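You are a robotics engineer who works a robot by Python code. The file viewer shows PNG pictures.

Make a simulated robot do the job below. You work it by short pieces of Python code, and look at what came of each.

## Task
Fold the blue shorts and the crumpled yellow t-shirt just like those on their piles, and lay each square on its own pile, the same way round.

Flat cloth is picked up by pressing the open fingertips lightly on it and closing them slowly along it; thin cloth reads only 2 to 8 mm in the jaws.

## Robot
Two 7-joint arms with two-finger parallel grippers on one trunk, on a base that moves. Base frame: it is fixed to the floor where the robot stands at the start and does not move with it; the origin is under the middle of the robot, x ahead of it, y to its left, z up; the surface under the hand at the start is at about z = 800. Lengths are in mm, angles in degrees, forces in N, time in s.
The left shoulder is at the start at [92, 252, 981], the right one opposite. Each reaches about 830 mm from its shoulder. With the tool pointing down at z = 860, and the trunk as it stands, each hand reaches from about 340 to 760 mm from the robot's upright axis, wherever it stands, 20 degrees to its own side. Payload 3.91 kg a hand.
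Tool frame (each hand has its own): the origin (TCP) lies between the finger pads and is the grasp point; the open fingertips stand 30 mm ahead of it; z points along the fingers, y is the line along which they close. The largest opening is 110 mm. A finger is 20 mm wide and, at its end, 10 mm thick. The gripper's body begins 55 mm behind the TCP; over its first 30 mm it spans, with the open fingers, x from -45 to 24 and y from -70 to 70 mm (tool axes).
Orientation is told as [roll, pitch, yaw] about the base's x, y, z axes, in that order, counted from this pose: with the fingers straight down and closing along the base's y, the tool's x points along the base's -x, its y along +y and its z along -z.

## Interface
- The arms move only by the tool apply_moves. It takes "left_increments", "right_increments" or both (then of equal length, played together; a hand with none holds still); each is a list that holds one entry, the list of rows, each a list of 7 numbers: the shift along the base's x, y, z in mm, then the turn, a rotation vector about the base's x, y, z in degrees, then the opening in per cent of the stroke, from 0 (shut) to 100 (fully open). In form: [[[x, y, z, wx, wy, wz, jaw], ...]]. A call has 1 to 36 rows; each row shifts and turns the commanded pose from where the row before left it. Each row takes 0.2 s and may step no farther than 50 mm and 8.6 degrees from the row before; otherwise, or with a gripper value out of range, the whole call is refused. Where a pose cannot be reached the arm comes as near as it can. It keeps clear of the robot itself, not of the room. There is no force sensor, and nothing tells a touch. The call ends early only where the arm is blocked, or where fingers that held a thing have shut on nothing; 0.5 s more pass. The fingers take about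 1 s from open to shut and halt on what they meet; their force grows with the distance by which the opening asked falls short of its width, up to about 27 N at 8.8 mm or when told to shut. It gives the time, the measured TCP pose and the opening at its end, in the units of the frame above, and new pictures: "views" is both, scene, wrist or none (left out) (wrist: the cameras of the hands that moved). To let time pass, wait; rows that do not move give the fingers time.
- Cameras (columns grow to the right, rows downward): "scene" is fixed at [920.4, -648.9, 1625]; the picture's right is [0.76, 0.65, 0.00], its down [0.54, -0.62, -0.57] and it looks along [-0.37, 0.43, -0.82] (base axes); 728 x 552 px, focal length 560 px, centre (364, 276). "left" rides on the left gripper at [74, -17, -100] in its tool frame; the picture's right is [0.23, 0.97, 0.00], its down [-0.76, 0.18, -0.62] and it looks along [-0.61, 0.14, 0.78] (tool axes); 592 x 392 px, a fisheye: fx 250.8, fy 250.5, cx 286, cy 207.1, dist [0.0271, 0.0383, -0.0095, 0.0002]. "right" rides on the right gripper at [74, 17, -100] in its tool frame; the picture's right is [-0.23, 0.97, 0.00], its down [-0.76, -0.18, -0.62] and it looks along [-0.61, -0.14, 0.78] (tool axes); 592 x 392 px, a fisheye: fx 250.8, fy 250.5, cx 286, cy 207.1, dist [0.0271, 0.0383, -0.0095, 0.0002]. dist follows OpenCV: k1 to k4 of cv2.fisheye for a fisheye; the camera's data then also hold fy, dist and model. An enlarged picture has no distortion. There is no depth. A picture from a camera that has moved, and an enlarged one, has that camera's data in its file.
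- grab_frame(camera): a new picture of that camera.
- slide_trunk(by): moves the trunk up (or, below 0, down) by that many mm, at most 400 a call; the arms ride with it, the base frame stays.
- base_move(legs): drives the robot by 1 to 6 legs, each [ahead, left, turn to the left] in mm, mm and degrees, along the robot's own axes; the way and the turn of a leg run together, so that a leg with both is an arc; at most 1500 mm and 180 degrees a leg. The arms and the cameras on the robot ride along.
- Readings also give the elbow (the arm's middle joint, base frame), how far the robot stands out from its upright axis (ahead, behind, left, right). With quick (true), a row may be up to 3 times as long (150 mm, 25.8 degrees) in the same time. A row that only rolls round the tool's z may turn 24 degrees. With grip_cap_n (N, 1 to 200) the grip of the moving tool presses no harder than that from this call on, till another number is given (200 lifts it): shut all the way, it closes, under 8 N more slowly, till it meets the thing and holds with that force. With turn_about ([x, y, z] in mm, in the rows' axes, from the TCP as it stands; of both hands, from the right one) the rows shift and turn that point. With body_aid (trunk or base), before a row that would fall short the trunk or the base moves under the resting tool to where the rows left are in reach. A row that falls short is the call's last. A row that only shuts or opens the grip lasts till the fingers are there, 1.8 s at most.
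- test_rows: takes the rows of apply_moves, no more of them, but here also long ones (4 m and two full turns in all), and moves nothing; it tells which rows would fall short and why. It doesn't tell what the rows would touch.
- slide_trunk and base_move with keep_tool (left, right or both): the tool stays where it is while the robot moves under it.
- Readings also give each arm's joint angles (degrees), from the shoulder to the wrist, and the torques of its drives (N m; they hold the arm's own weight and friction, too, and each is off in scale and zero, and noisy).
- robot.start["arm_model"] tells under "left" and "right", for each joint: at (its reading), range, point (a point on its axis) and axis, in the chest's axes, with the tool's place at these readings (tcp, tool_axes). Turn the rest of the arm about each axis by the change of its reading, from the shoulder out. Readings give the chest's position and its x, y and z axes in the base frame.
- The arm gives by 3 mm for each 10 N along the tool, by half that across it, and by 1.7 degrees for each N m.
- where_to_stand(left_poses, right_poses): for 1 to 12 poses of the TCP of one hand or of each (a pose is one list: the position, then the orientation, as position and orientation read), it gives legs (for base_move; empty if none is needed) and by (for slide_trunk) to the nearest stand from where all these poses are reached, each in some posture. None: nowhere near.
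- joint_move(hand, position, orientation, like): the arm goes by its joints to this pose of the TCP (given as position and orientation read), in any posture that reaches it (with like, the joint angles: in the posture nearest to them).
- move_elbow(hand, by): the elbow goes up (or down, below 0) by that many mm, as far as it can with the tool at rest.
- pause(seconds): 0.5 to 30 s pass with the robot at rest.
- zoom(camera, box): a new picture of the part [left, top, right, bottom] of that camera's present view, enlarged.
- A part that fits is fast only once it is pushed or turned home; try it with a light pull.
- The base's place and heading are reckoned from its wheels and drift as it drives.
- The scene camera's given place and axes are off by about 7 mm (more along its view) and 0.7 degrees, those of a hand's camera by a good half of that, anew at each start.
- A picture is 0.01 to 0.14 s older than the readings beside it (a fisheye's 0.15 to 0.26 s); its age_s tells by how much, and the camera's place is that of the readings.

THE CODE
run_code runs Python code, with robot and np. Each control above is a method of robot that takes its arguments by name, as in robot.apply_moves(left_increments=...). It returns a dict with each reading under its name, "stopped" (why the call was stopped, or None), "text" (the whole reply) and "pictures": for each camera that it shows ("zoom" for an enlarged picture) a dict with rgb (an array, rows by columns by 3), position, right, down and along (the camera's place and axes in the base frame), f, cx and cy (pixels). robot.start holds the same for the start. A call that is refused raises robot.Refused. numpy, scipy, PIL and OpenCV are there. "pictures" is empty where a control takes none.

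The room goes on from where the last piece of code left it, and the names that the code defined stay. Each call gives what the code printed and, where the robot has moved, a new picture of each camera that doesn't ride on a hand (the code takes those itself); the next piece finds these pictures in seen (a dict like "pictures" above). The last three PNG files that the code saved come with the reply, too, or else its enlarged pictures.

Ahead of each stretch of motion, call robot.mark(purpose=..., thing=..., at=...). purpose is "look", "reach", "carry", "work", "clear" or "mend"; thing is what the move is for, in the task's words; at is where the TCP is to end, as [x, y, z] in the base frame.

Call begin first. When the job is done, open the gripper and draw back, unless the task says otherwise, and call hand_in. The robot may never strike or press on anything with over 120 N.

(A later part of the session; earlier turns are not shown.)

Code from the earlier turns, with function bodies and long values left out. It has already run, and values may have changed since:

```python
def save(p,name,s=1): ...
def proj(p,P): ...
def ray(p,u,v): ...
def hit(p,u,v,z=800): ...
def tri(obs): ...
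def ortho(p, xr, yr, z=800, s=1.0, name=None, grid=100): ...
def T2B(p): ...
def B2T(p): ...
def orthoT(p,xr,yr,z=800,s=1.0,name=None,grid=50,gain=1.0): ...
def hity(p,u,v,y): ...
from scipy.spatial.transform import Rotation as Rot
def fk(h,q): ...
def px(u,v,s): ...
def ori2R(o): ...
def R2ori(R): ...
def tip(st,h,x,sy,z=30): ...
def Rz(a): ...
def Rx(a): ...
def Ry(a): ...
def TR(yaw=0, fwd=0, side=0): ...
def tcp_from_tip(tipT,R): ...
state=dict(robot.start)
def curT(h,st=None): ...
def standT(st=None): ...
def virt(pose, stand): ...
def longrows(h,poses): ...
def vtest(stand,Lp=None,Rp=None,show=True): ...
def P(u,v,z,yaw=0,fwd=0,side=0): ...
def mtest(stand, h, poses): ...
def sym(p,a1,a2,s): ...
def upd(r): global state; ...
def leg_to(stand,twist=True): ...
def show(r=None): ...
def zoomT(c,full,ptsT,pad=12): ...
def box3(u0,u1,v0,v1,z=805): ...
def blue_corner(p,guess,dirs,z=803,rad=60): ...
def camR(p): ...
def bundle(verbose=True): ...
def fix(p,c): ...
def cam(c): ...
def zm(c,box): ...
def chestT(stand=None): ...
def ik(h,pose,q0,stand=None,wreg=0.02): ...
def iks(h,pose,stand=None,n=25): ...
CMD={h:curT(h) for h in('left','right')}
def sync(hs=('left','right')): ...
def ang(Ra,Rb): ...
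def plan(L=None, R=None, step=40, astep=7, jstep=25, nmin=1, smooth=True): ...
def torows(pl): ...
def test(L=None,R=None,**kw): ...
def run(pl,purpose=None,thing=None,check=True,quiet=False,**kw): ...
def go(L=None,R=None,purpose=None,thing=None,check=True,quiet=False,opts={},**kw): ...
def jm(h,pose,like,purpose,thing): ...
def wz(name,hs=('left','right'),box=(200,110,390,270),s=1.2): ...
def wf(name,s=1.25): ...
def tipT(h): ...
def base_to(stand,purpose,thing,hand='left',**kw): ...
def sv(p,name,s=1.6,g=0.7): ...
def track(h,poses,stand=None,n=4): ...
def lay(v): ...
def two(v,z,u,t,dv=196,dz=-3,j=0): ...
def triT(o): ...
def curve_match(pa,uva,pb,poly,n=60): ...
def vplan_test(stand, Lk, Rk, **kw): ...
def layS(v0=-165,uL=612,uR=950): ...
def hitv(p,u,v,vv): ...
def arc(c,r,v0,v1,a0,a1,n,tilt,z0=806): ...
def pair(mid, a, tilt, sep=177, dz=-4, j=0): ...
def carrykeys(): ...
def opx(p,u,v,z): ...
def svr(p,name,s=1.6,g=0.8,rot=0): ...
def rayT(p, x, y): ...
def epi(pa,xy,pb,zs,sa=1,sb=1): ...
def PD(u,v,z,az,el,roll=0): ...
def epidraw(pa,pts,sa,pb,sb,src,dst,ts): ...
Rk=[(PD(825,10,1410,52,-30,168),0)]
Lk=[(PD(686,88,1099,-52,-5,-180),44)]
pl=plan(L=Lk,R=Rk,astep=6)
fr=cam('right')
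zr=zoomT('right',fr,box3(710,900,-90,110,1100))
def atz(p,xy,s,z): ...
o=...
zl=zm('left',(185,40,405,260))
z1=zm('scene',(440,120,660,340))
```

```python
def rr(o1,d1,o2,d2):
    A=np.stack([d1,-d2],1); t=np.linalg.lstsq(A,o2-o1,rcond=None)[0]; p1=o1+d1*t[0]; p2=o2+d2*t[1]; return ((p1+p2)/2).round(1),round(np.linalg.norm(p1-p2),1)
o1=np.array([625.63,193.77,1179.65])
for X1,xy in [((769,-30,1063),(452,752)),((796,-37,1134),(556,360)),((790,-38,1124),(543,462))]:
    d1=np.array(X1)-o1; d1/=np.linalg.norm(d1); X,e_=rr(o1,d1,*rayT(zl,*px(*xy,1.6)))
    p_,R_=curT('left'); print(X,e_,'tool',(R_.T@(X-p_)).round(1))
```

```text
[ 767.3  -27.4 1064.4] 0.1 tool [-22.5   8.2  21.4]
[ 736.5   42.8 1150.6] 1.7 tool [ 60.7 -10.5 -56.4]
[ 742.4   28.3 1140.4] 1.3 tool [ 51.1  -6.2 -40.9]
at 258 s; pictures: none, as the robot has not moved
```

```python
go(L=[(PD(785.5,-35,1087,-52,-2,-180),24),(PD(785.5,-35,1087,-52,-2,-180),0)],purpose='work',thing='yellow t-shirt (lower shoulder)',jstep=60,nmin=2,smooth=False)
zl=zm('left',(185,40,405,260)); sv(zl,'zl.png',1.3,1.0)
print(state['right_gripper_width'])
```

```text
259.2 left tip [ 785.   -35.6 1086.6] err [-0.4 -0.5 -0.2] 0.4 w 2.7 q [68.4, 7.8, -51.6, 105.1, -160.4, 37.8, 22.6] tq [15.52, -3.27, 6.55, 5.44]
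3.7
at 261 s; pictures: scene, zl.png
```

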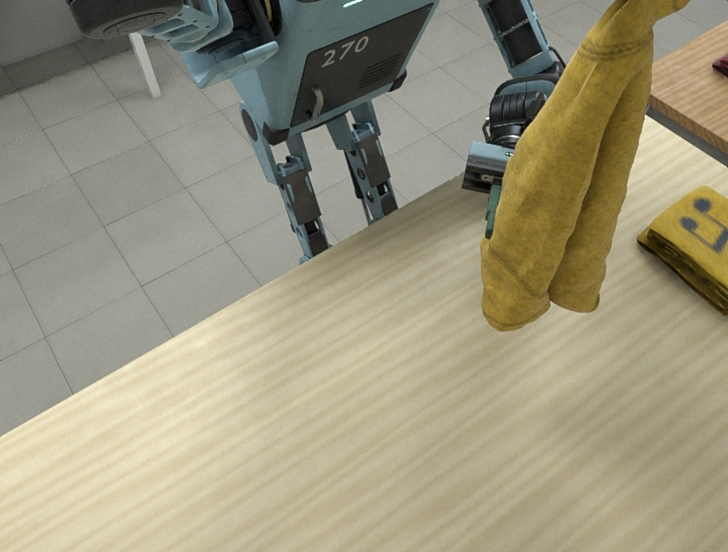

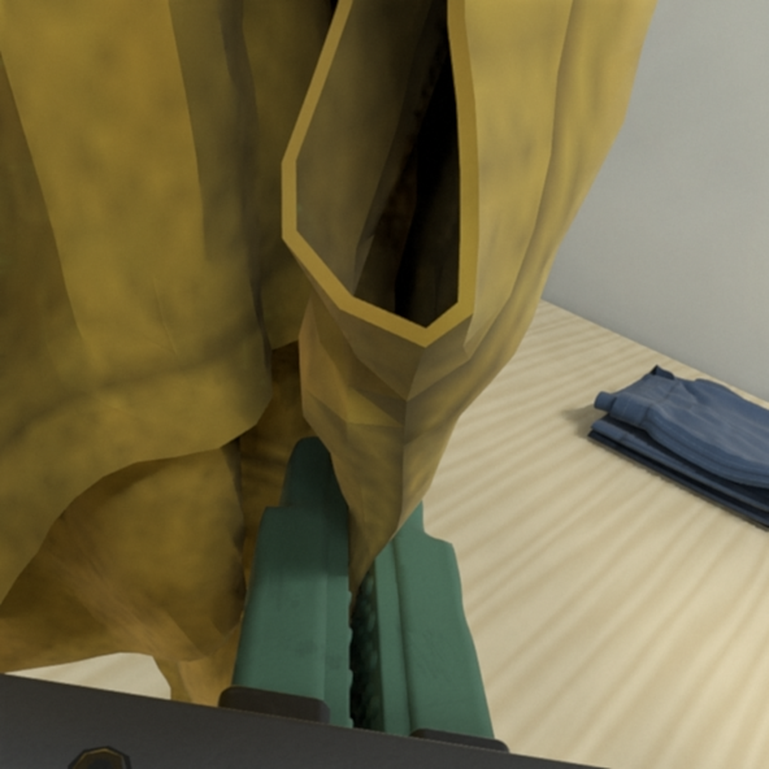

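```python
def PL(u,v,z,yaw,laz=0,lean=0):
    ax=np.array([np.sin(np.radians(laz)),-np.cos(np.radians(laz)),0.])   # leans the fingers toward azimuth laz
    R=Rot.from_rotvec(ax*np.radians(lean)).as_matrix()@TR(yaw,0,0); return tcp_from_tip([u,v,z],R),R
print(PL(0,0,0,0,0,30)[1][:,2].round(2), ang(PL(0,0,0,128,-52,88)[1],CMD['left'][1]))
Lk=[(PL(790,15,1135,120,-53,64),0),(PL(785,85,1205,98,-48,44),0),(PL(770,150,1265,72,-40,32),0)]
Rk=[(PD(800,-58,1400,56,-29,170),0),(PD(755,-120,1350,61,-27,172),0),(PD(700,-150,1272,66,-25,175),0)]
test(L=Lk,R=Rk)
track('left',[k[0] for k in Lk]); track('right',[k[0] for k in Rk]+[PD(700,-20,1050,66,-5,180),PD(750,110,1030,66,-2,180)])
```

```text
[ 0.5   0.   -0.87] 1.8260328546829753e-14
14 rows: every row is in reach
   left 0.0 [  91.   14.  -52.  105. -132.   66.   16.] elbow [ 592.  417. 1060.]
   left 0.0 [ 111.   16.  -52.   96. -110.   88.  -10.] elbow [ 608.  431. 1175.]
   left 0.0 [124.  18. -52.  87. -99. 104. -41.] elbow [ 598.  440. 1246.]
   right 0.0 [154.  45. -92.  77. 132. -62. 153.] elbow [ 476. -357. 1336.]
   right 0.0 [150.  60. -90.  90. 136. -63. 147.] elbow [ 433. -418. 1284.]
   right 0.0 [144.  76. -91. 106. 141. -59. 140.] elbow [ 374. -459. 1226.]
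   right 0.0 [ 82.  70. -74. 124. 164. -13.  89.] elbow [ 404. -446. 1105.]
   right 0.0 [ 87.  45. -81. 112. 160.  -0.  88.] elbow [ 509. -359. 1059.]
at 261 s; pictures: scene
```

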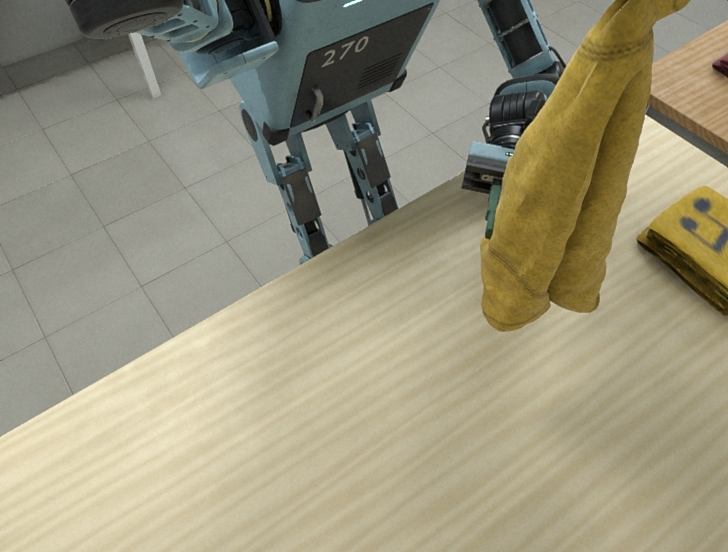

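```python
go(L=Lk,R=Rk,astep=6,purpose='work',thing='yellow t-shirt (spread it between the hands)')
S1=cam('scene'); sv(S1,'s1.png',1.6,0.85)
wf('w1.png')
```

```text
264.2 left tip [ 769.3  149.1 1264.5] err [-0.7 -0.9 -0.5] 0.3 w 2.7 q [125.2, 19.1, -55.0, 86.9, -96.4, 101.3, -40.0] tq [17.56, 0.33, 7.44, -0.93]
264.2 right tip [ 699.8 -150.3 1271.4] err [-0.2 -0.3 -0.5] 0.2 w 3.7 q [141.5, 75.8, -88.1, 105.9, 139.8, -59.9, 141.3] tq [7.26, -8.06, 7.55, -2.61]
at 267 s; pictures: scene, s1.png, w1.png
```

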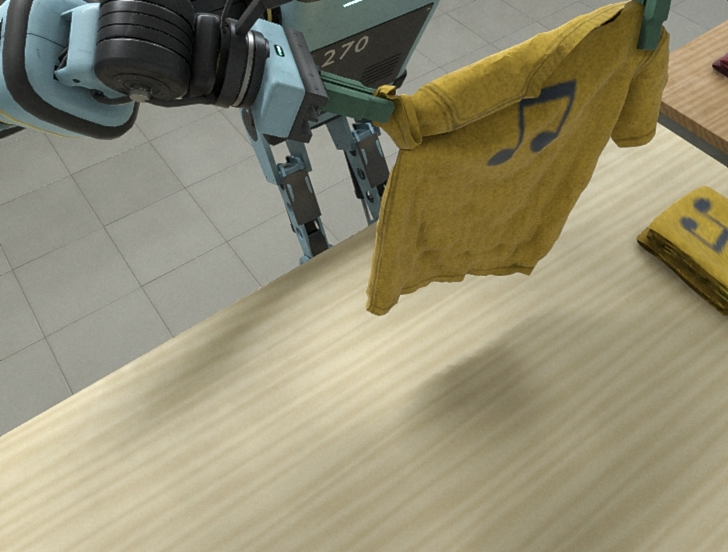

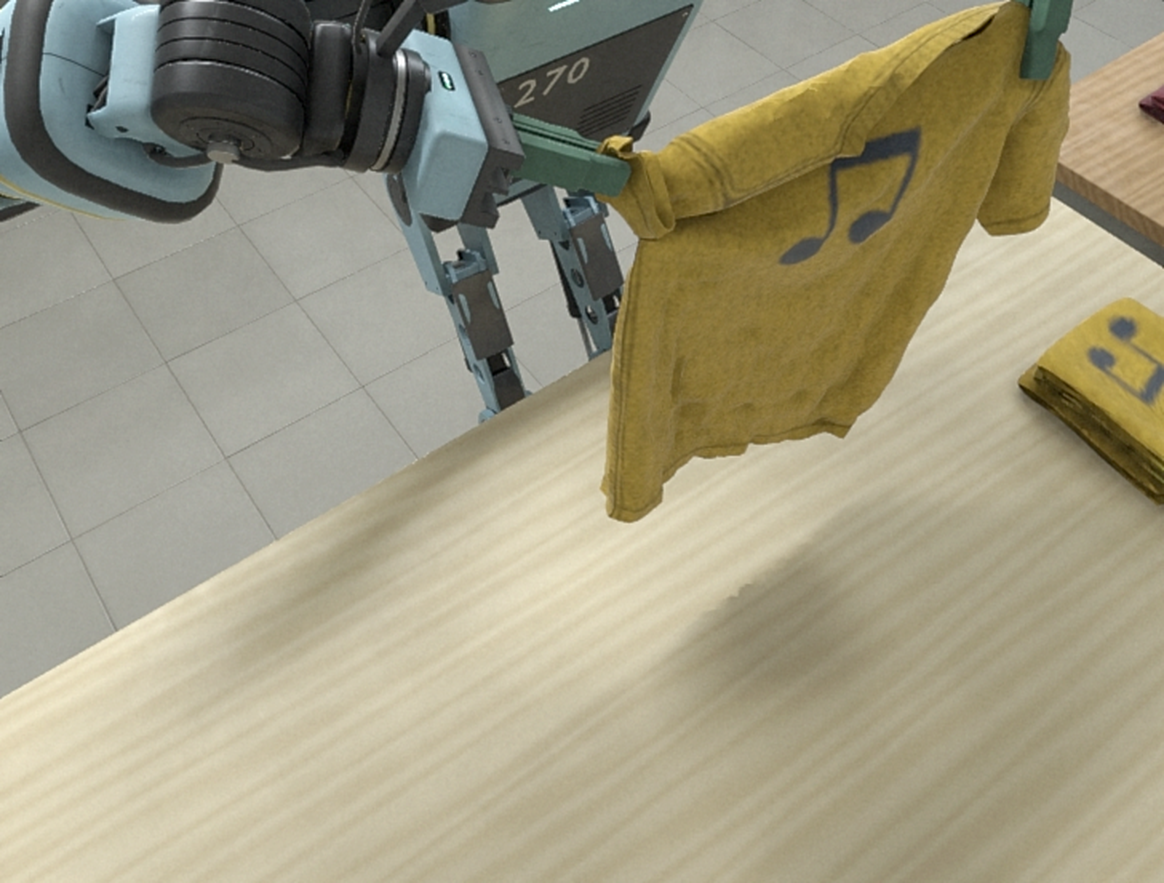

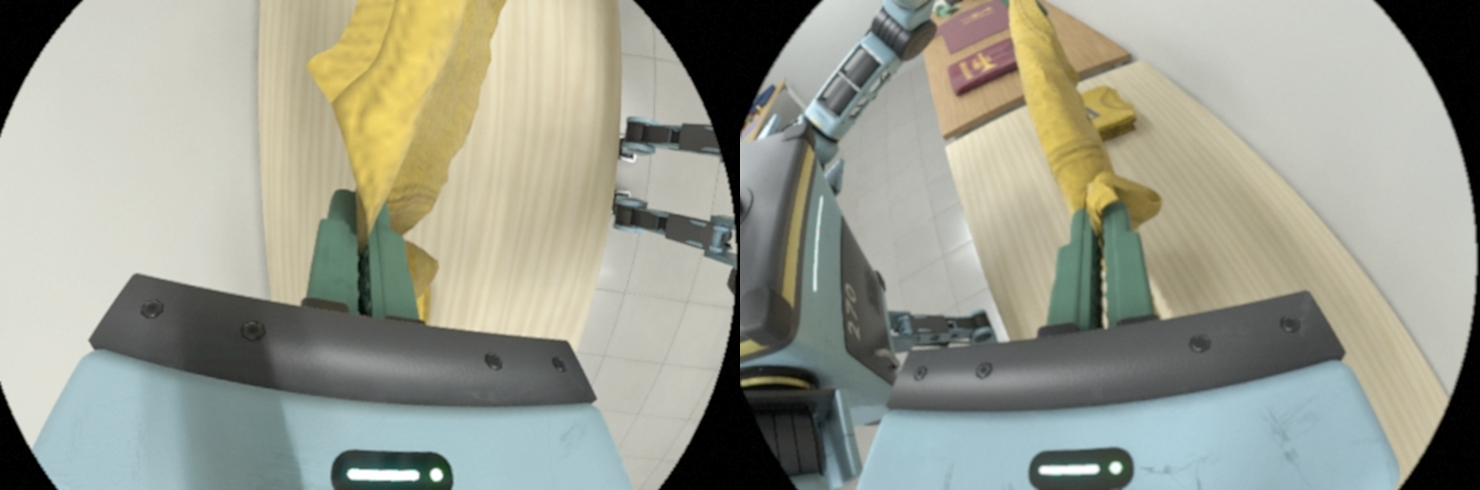

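```python
nrm=np.array([300,-70,0.]); nrm/=np.linalg.norm(nrm); p0_=np.array([770,150,1265.])
def onplane(p,xy,s,p0=p0_,n=nrm):
    o,d=rayT(p,*px(*xy,s)); return (o+d*((p0-o)@n)/(d@n)).round(0)
for nm,xy in dict(hemA=(606,512),hemB=(846,436),hemmid=(740,450),pitB=(990,180),cuffB1=(990,234),cuffB2=(1046,226),note_top=(921,130),note_bot=(868,241),shA=(722,205)).items(): print(nm,onplane(S1,xy,1.6))
z1=zm('scene',(360,0,690,330)); sv(z1,'z1.png',1.7,1.0)
```

```text
hemA [ 701. -145.  872.]
hemB [765. 128. 845.]
hemmid [734.  -6. 897.]
pitB [ 773.  162. 1170.]
cuffB1 [ 780.  192. 1105.]
cuffB2 [ 795.  257. 1091.]
note_top [ 752.   73. 1241.]
note_bot [ 749.   61. 1144.]
shA [ 717.  -76. 1225.]
at 267 s; pictures: z1.png
```

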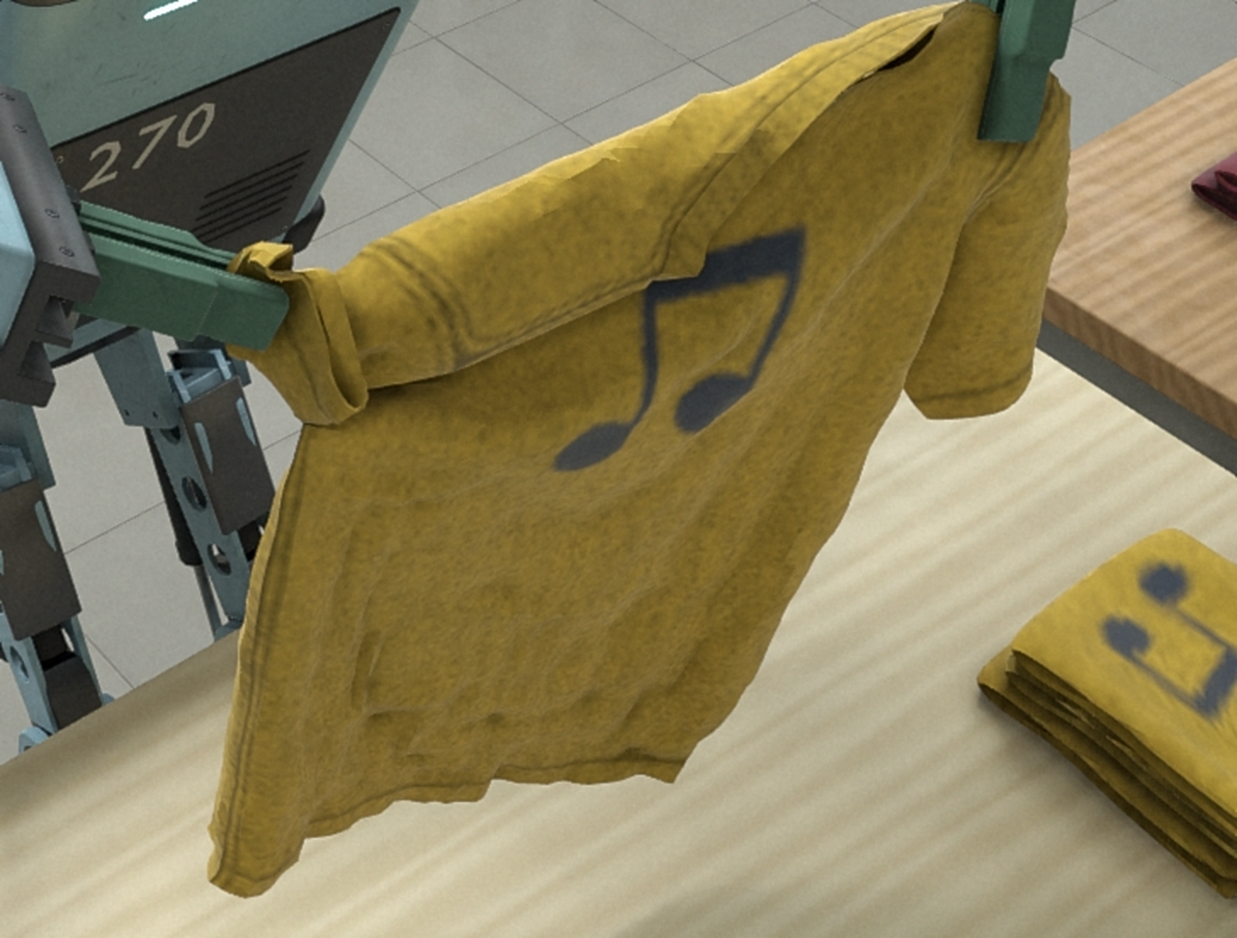

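```python
for az,el in [(72,-10),(80,-8),(65,-8),(80,-2)]:
    g=np.array([755,95,1030.]); dv=Rz(az)@np.array([np.cos(np.radians(el)),0,np.sin(np.radians(el))])
    Rk=[(PD(712,-105,1165,68,-28,178),0),(PD(714,-85,1110,70,-26,180),40),(PD(*(g-dv*140+[0,0,10]),az,el-5,180),44),(PD(*(g+dv*28),az,el,180),38)]
    print(az,el); test(R=Rk)
track('right',[k[0] for k in Rk])
```

```text
72 -10
12 rows: every row is in reach
80 -8
13 rows: every row is in reach
65 -8
12 rows: every row is in reach
80 -2
13 rows: every row is in reach
   right 0.0 [133.  75. -95. 114. 135. -47. 139.] elbow [ 390. -456. 1207.]
   right 0.0 [125.  74. -97. 116. 137. -39. 132.] elbow [ 399. -455. 1192.]
   right 0.0 [ 90.  64. -77. 104. 164. -40.  89.] elbow [ 439. -430. 1108.]
   right 0.0 [ 88.  40. -79.  98. 161. -23.  88.] elbow [ 530. -335. 1060.]
at 267 s; pictures: scene
```

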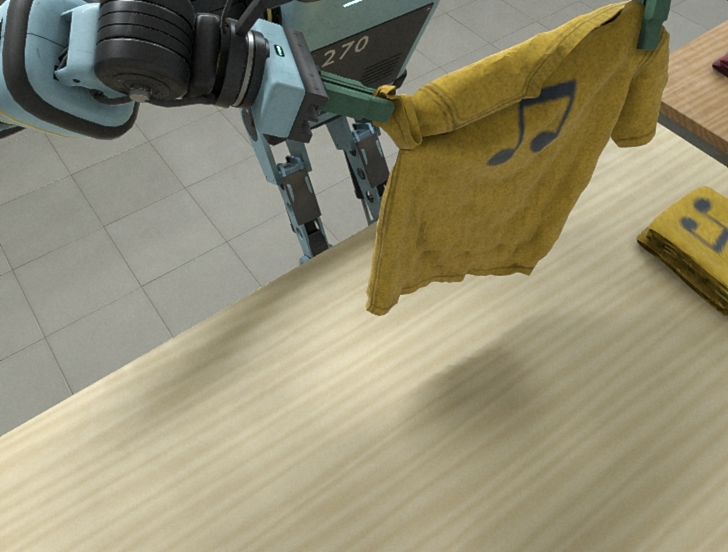

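```python
Rk=[(PD(712,-105,1185,68,-28,178),0),(PD(713,-90,1140,70,-27,180),40),(PD(712,-60,1075,74,-14,180),44)]
Lk=[(PL(770,150,1277,64,-40,34),0),(PL(770,150,1284,58,-40,35),0),(PL(770,150,1292,52,-40,36),0)]
pl=plan(L=Lk,R=Rk,step=30,jstep=20); pl={'right':pl['right'],'left':pl['left']}
run(pl,'reach','yellow t-shirt (let the sleeve go, to take the second shoulder)')
S1=cam('scene'); sv(S1,'s1.png',1.6,0.85)
wf('w1.png')
```

```text
269.7 right tip [ 713.1  -60.4 1074.2] err [ 1.1 -0.4 -0.7] 0.2 w 44.5 q [107.0, 72.0, -90.1, 114.8, 156.4, -32.2, 104.0] tq [8.58, 1.77, 8.13, 0.34]
269.7 left tip [ 769.9  149.1 1291. ] err [-0.1 -0.9 -1. ] 0.1 w 2.7 q [127.2, 19.8, -54.2, 86.7, -96.5, 99.4, -60.4] tq [17.12, 0.72, 7.59, -0.72]
at 273 s; pictures: scene, s1.png, w1.png
```

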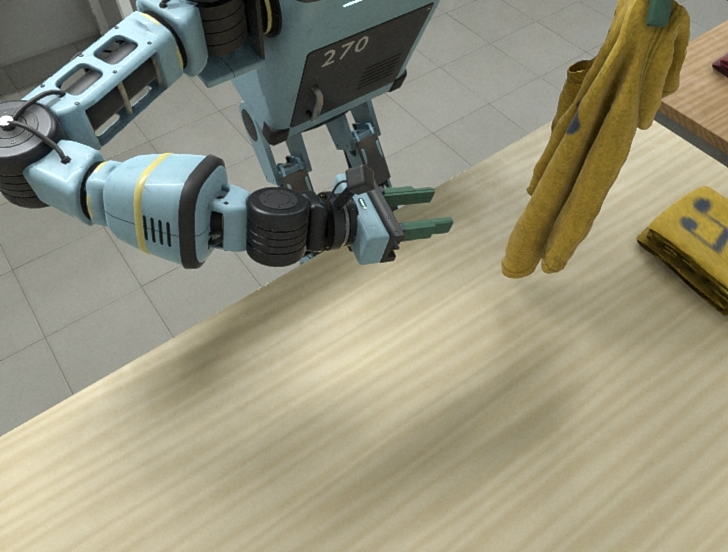

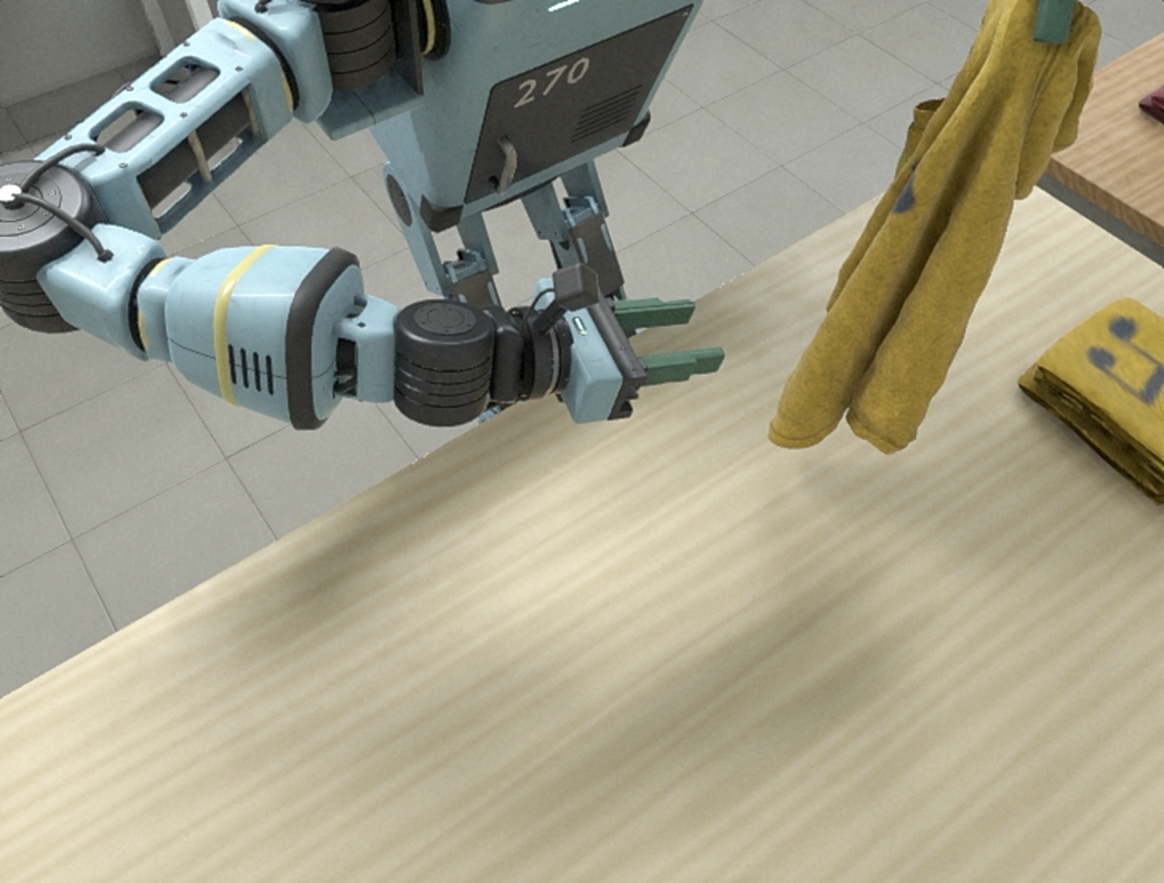

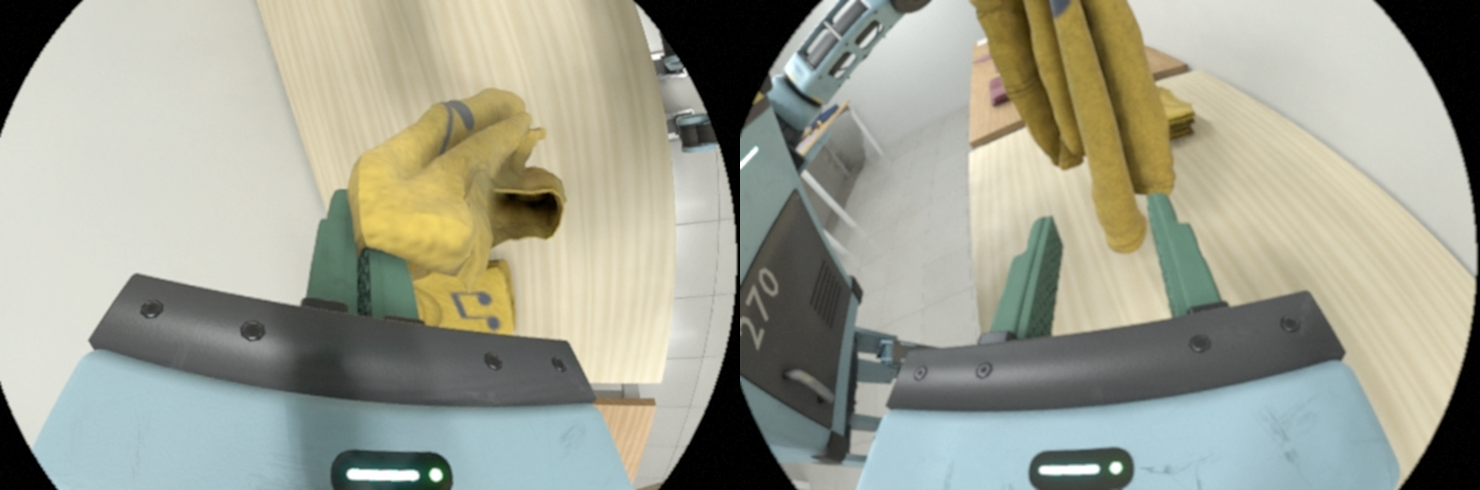

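```python
zl=zm('left',(330,60,480,230)); sv(zl,'zl.png',1.8,1.1)
zr=zm('right',(150,0,370,110)); sv(zr,'zr.png',1.9,0.9)
z1=zm('scene',(490,30,690,240)); sv(z1,'z1.png',1.6,1.0)
```

```text
at 274 s; pictures: zl.png, zr.png, z1.png
```

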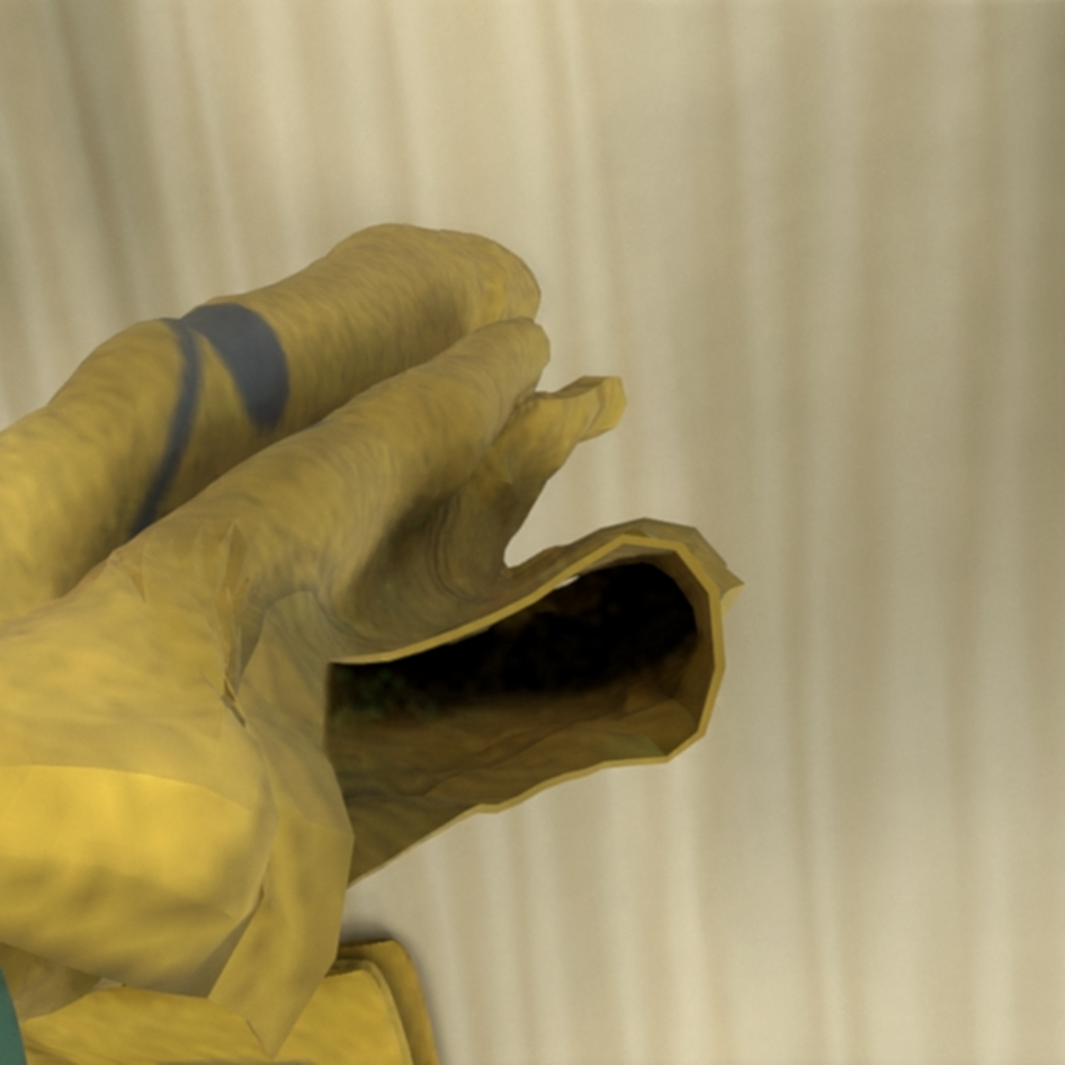

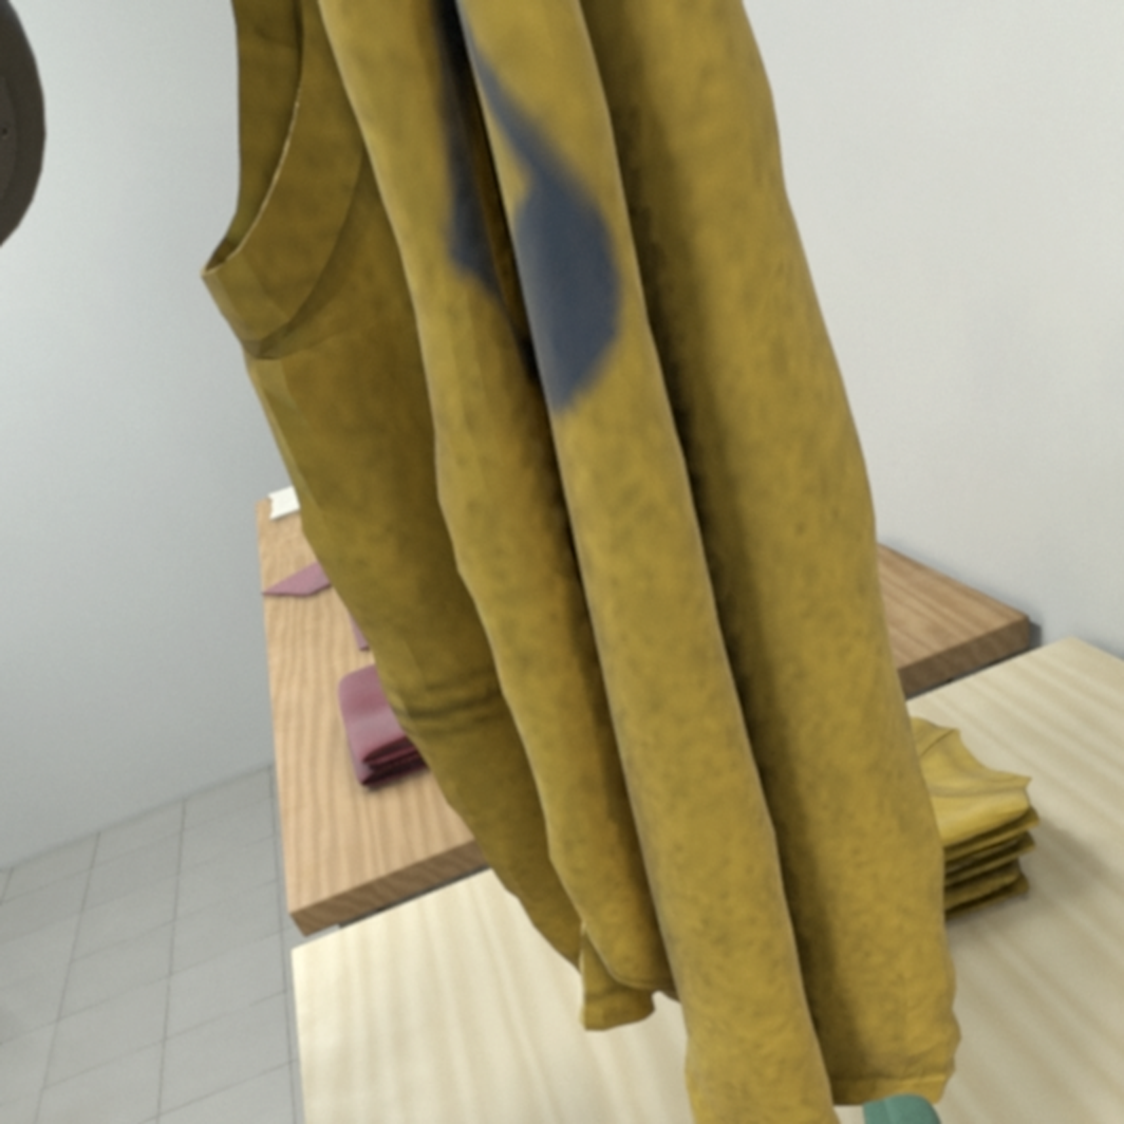

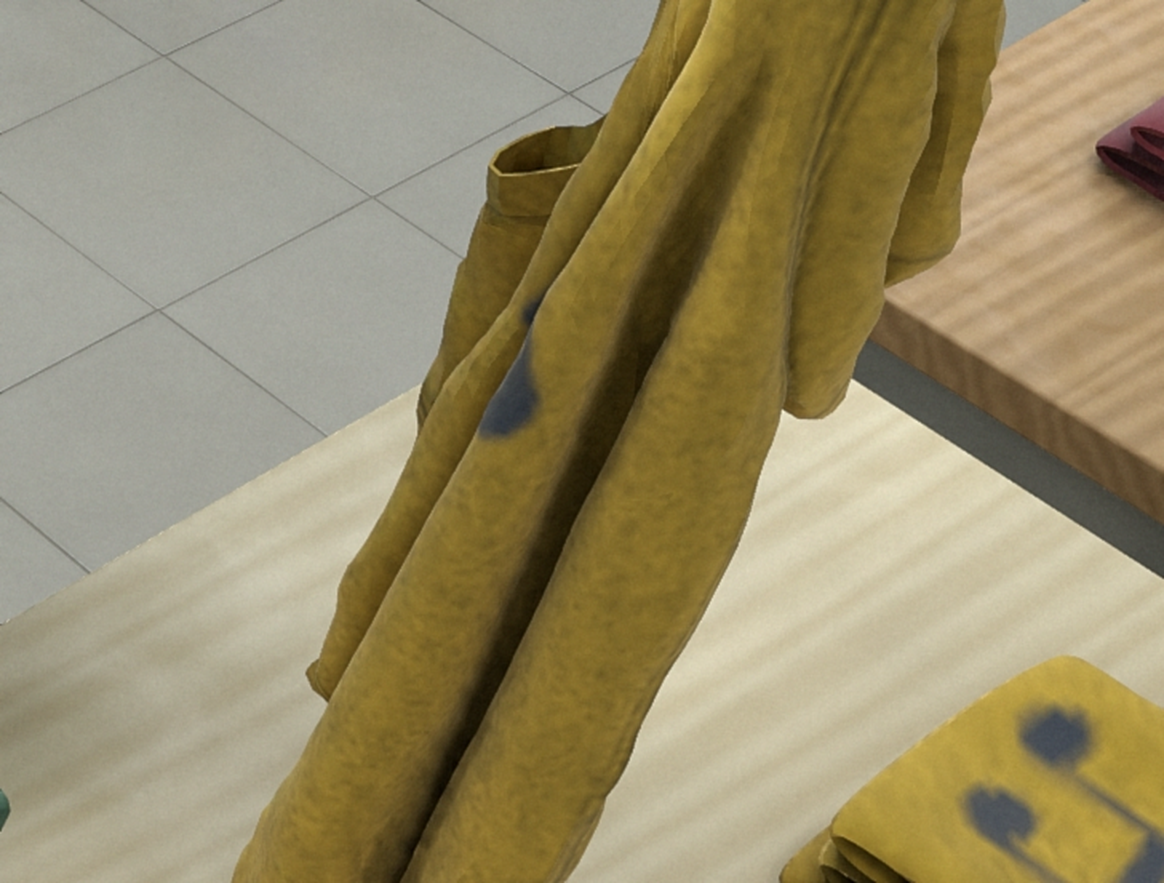

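```python
print('collar tip',triT([(zr,*px(205,272,1.9)),(z1,*px(492,168,1.6))]),triT([(zr,*px(205,272,1.9)),(zl,*px(680,545,1.8))]))
print('collar base',triT([(zr,*px(243,345,1.9)),(z1,*px(487,205,1.6))]))
print('shoulder',triT([(zr,*px(398,712,1.9)),(z1,*px(420,400,1.6))]))
print('cuff',triT([(zr,*px(585,1028,1.9)),(z1,*px(308,672,1.6))]))
print('fold bottom',triT([(zr,*px(552,860,1.9)),(z1,*px(343,580,1.6))]))
print('fold mid',triT([(zr,*px(440,490,1.9)),(z1,*px(450,375,1.6))]))
print('note',triT([(zr,*px(560,410,1.9)),(z1,*px(482,432,1.6))]))
orthoT(zl,(660,840),(60,240),z=1130,s=5,name='o1.png',grid=20)
```

```text
collar tip (array([ 687.2,  160.6, 1181. ]), array([1.2, 1.2])) (array([ 687.2,  161. , 1180.2]), array([1.1, 1.1]))
collar base (array([ 688.8,  162. , 1168.5]), array([0.8, 0.8]))
shoulder (array([ 686.5,  167.4, 1087.6]), array([0.7, 0.7]))
cuff (array([701.9, 131.9, 986.7]), array([2.5, 2.5]))
fold bottom (array([ 712.2,  115.8, 1052.8]), array([0.9, 0.9]))
fold mid (array([ 717.9,  126.5, 1138.1]), array([1.5, 1.5]))
note (array([ 746.9,  105. , 1146.5]), array([1.6, 1.6]))
at 274 s; pictures: o1.png
```

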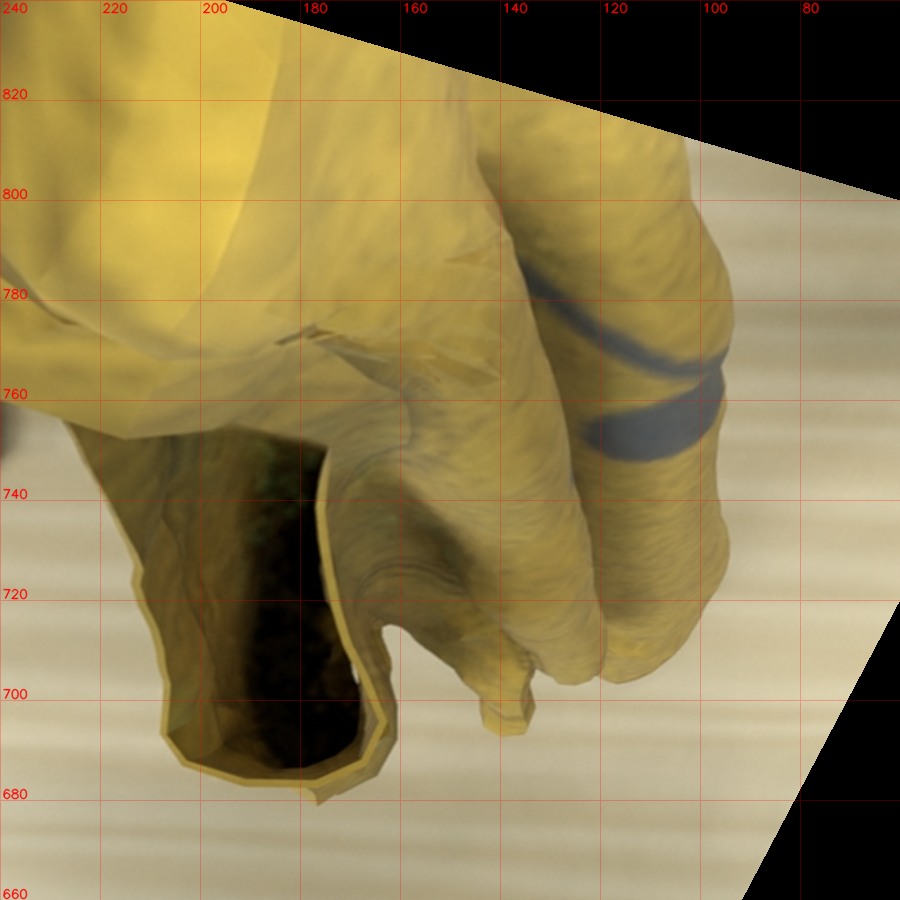

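```python
Lk=[(PL(780,150,1292,110,-40,36),0)]
az,el=64,-4; g=np.array([716,94,1108.]); dv=Rz(az)@np.array([np.cos(np.radians(el)),0,np.sin(np.radians(el))])
Rk=[(PD(*(g-dv*118),az,el,180),46)]
if test(L=Lk+Lk,R=Rk+[(PD(*(g+dv*30),az,el,180),46)]):
    pl=plan(L=Lk,R=Rk,astep=6); pl={'right':pl['right'],'left':pl['left']}
    run(pl,'reach','yellow t-shirt (second shoulder)')
    fl=cam('left'); zl=zoomT('left',fl,box3(680,790,60,170,1130)); sv(zl,'zl.png',1.6,1.1)
    zr=zm('right',(185,0,405,190)); sv(zr,'zr.png',1.8,0.9)
    z1=zm('scene',(490,30,690,240)); sv(z1,'z1.png',1.6,1.0)
```

```text
13 rows: every row is in reach
276.8 right tip [ 664.1  -12.2 1115.7] err [-0.3 -0.4 -0.6] 0.2 w 44.5 q [95.1, 75.6, -78.5, 135.6, 141.2, -5.3, 120.9] tq [6.7, 3.47, 6.97, 0.35]
276.8 left tip [ 779.9  149.1 1290.8] err [-0.1 -0.8 -1.3] 0.3 w 2.7 q [126.2, 18.4, -52.4, 84.4, -98.5, 100.2, -4.3] tq [17.55, 0.16, 7.43, -0.26]
at 277 s; pictures: scene, zl.png, zr.png, z1.png
```

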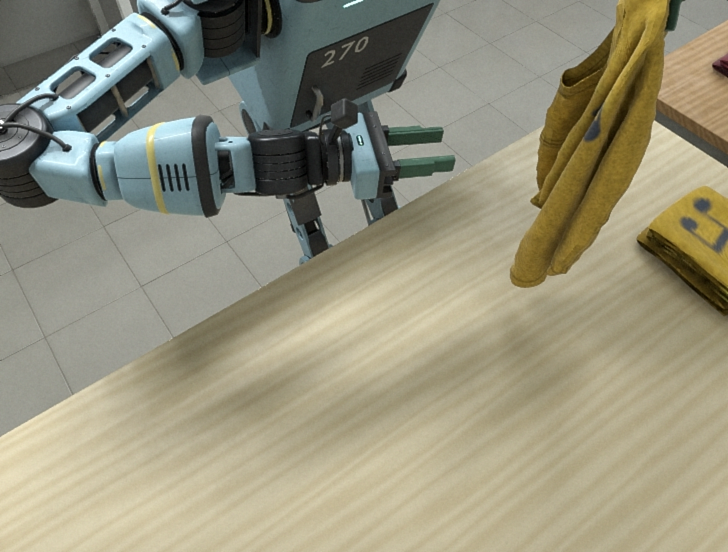

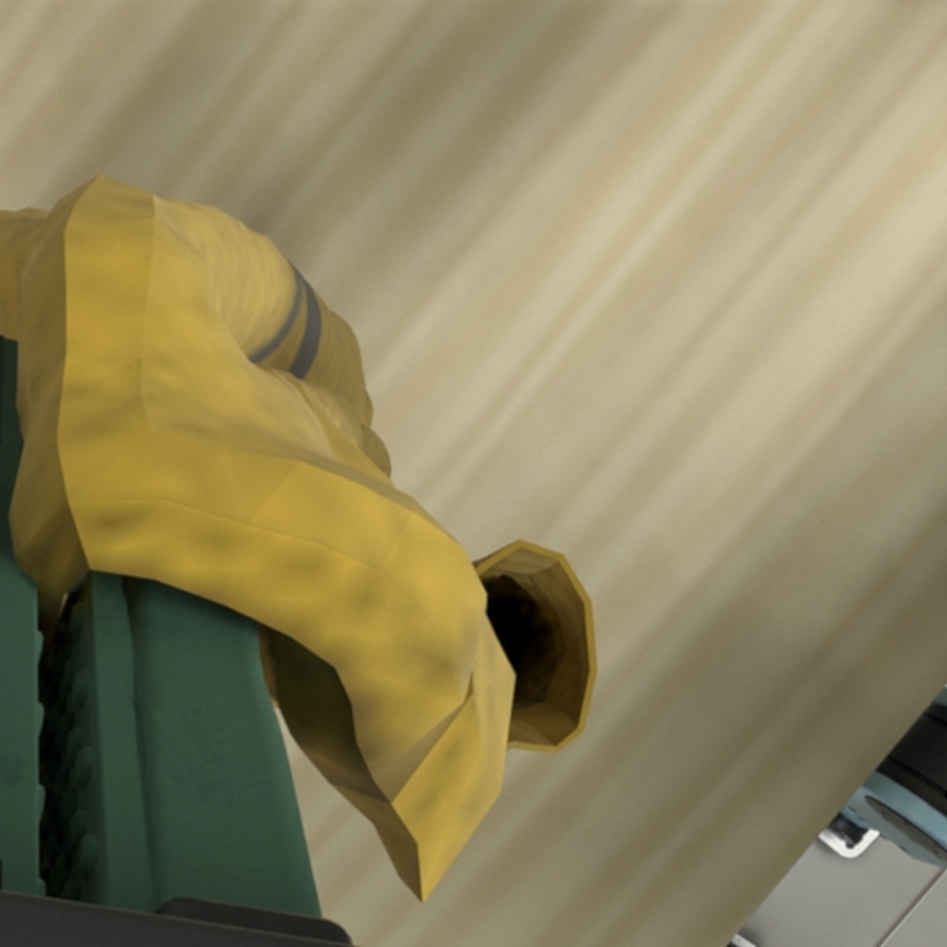

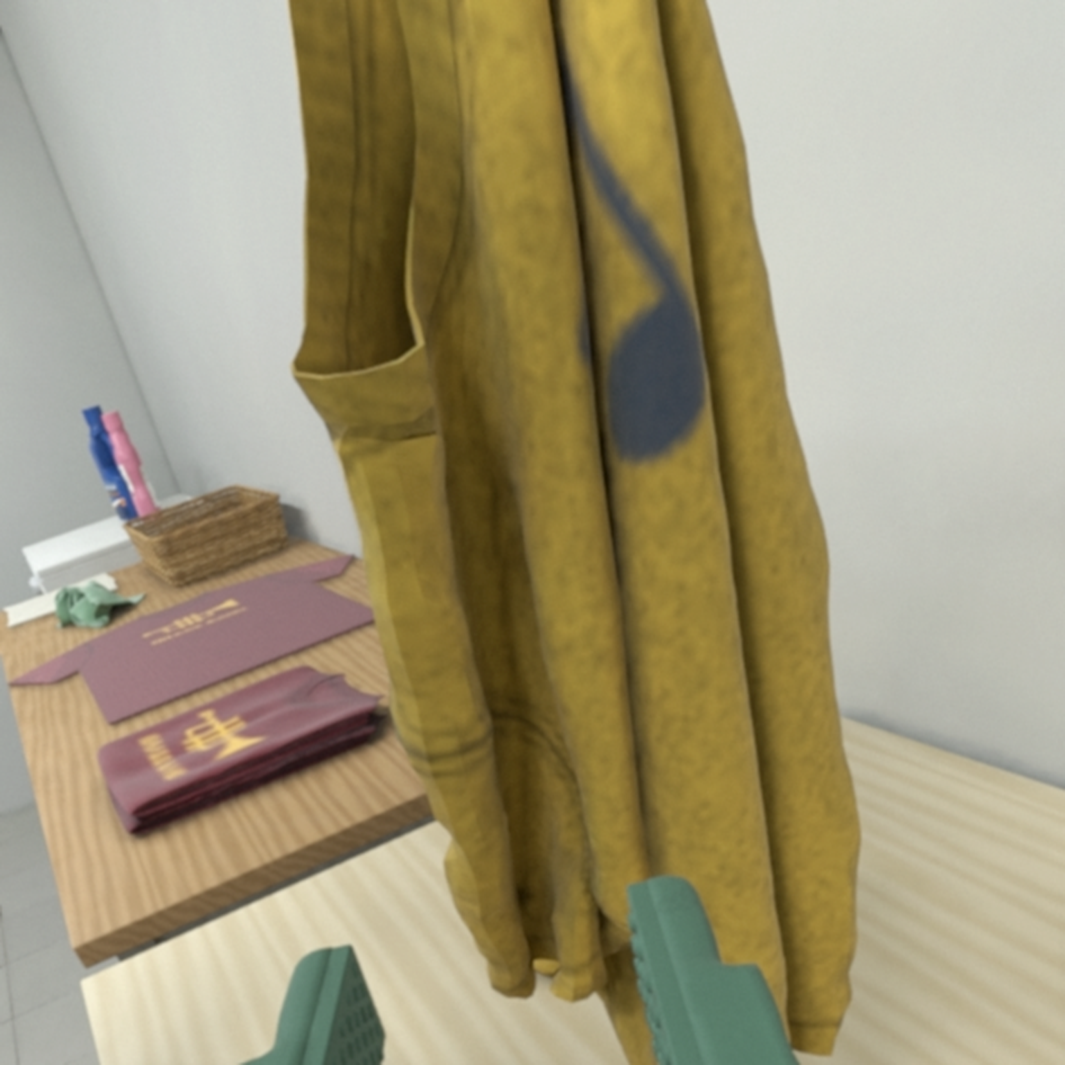

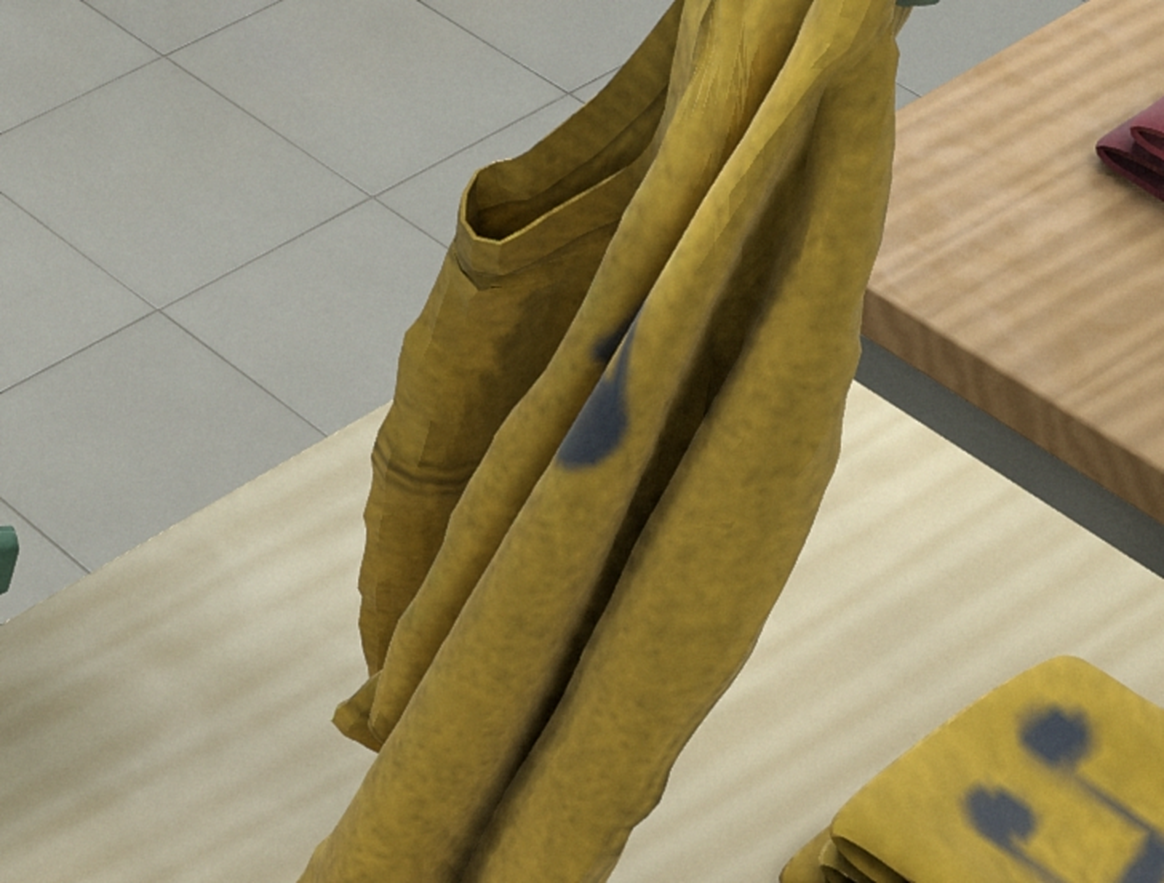

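```python
for nm,a_,b_ in [('collar front corner',(424,343),(500,241)),('collar left',(294,368),(470,180)),('collar base front',(438,432),(481,289)),('shoulder left',(402,745),(372,452)),('shoulder right',(488,735),(425,476)),('note',(640,462),(570,467)),('cuff',(570,1000),(335,722)),('foldbot',(620,925),(378,738))]:
    print(nm,triT([(zr,*px(*a_,1.8)),(z1,*px(*b_,1.6))]))
print('collar front',triT([(zr,*px(424,343,1.8)),(zl,*px(520,541,1.6))]),'left',triT([(zr,*px(294,368,1.8)),(zl,*px(557,751,1.6))]))
epidraw(zr,[(385,650),(470,650),(545,650),(630,650)],1.8,z1,1.6,'z1.png','e1.png',range(210,340,10))
for xy in [(385,650),(428,650),(470,650),(545,650),(630,650)]:
    o,d=rayT(zr,*px(*xy,1.8)); print(xy,[(t,(o+d*t).round(0).tolist()) for t in (240,260,280,300)])
zr_prev=zr
```

```text
collar front corner (array([ 725.7,  114.5, 1194. ]), array([4.1, 4.1]))
collar left (array([ 699.8,  130.3, 1195. ]), array([2.3, 2.3]))
collar base front (array([ 724.8,  114.9, 1176.8]), array([3.9, 3.9]))
shoulder left (array([ 700.1,  124.9, 1100.1]), array([2.2, 2.2]))
shoulder right (array([ 723.4,  123.6, 1099. ]), array([4., 4.]))
note (array([ 776.6,  105.2, 1154.9]), array([1., 1.]))
cuff (array([728.9, 113.4, 996.3]), array([2.3, 2.3]))
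foldbot (array([ 751.9,  105. , 1019.2]), array([1.5, 1.5]))
collar front (array([ 725.8,  117.1, 1191. ]), array([3.5, 3.5])) left (array([ 700.7,  141.9, 1193.7]), array([3.9, 3.9]))
(385, 650) [(240, [691.0, 87.0, 1139.0]), (260, [696.0, 106.0, 1134.0]), (280, [702.0, 124.0, 1129.0]), (300, [707.0, 143.0, 1124.0])]
(428, 650) [(240, [700.0, 83.0, 1137.0]), (260, [706.0, 102.0, 1131.0]), (280, [712.0, 120.0, 1126.0]), (300, [719.0, 138.0, 1120.0])]
(470, 650) [(240, [709.0, 79.0, 1134.0]), (260, [716.0, 97.0, 1129.0]), (280, [723.0, 115.0, 1123.0]), (300, [730.0, 133.0, 1118.0])]
(545, 650) [(240, [724.0, 71.0, 1131.0]), (260, [733.0, 88.0, 1125.0]), (280, [741.0, 106.0, 1119.0]), (300, [749.0, 123.0, 1113.0])]
(630, 650) [(240, [741.0, 61.0, 1127.0]), (260, [751.0, 77.0, 1120.0]), (280, [761.0, 93.0, 1114.0]), (300, [770.0, 109.0, 1108.0])]
at 277 s; pictures: e1.png
```

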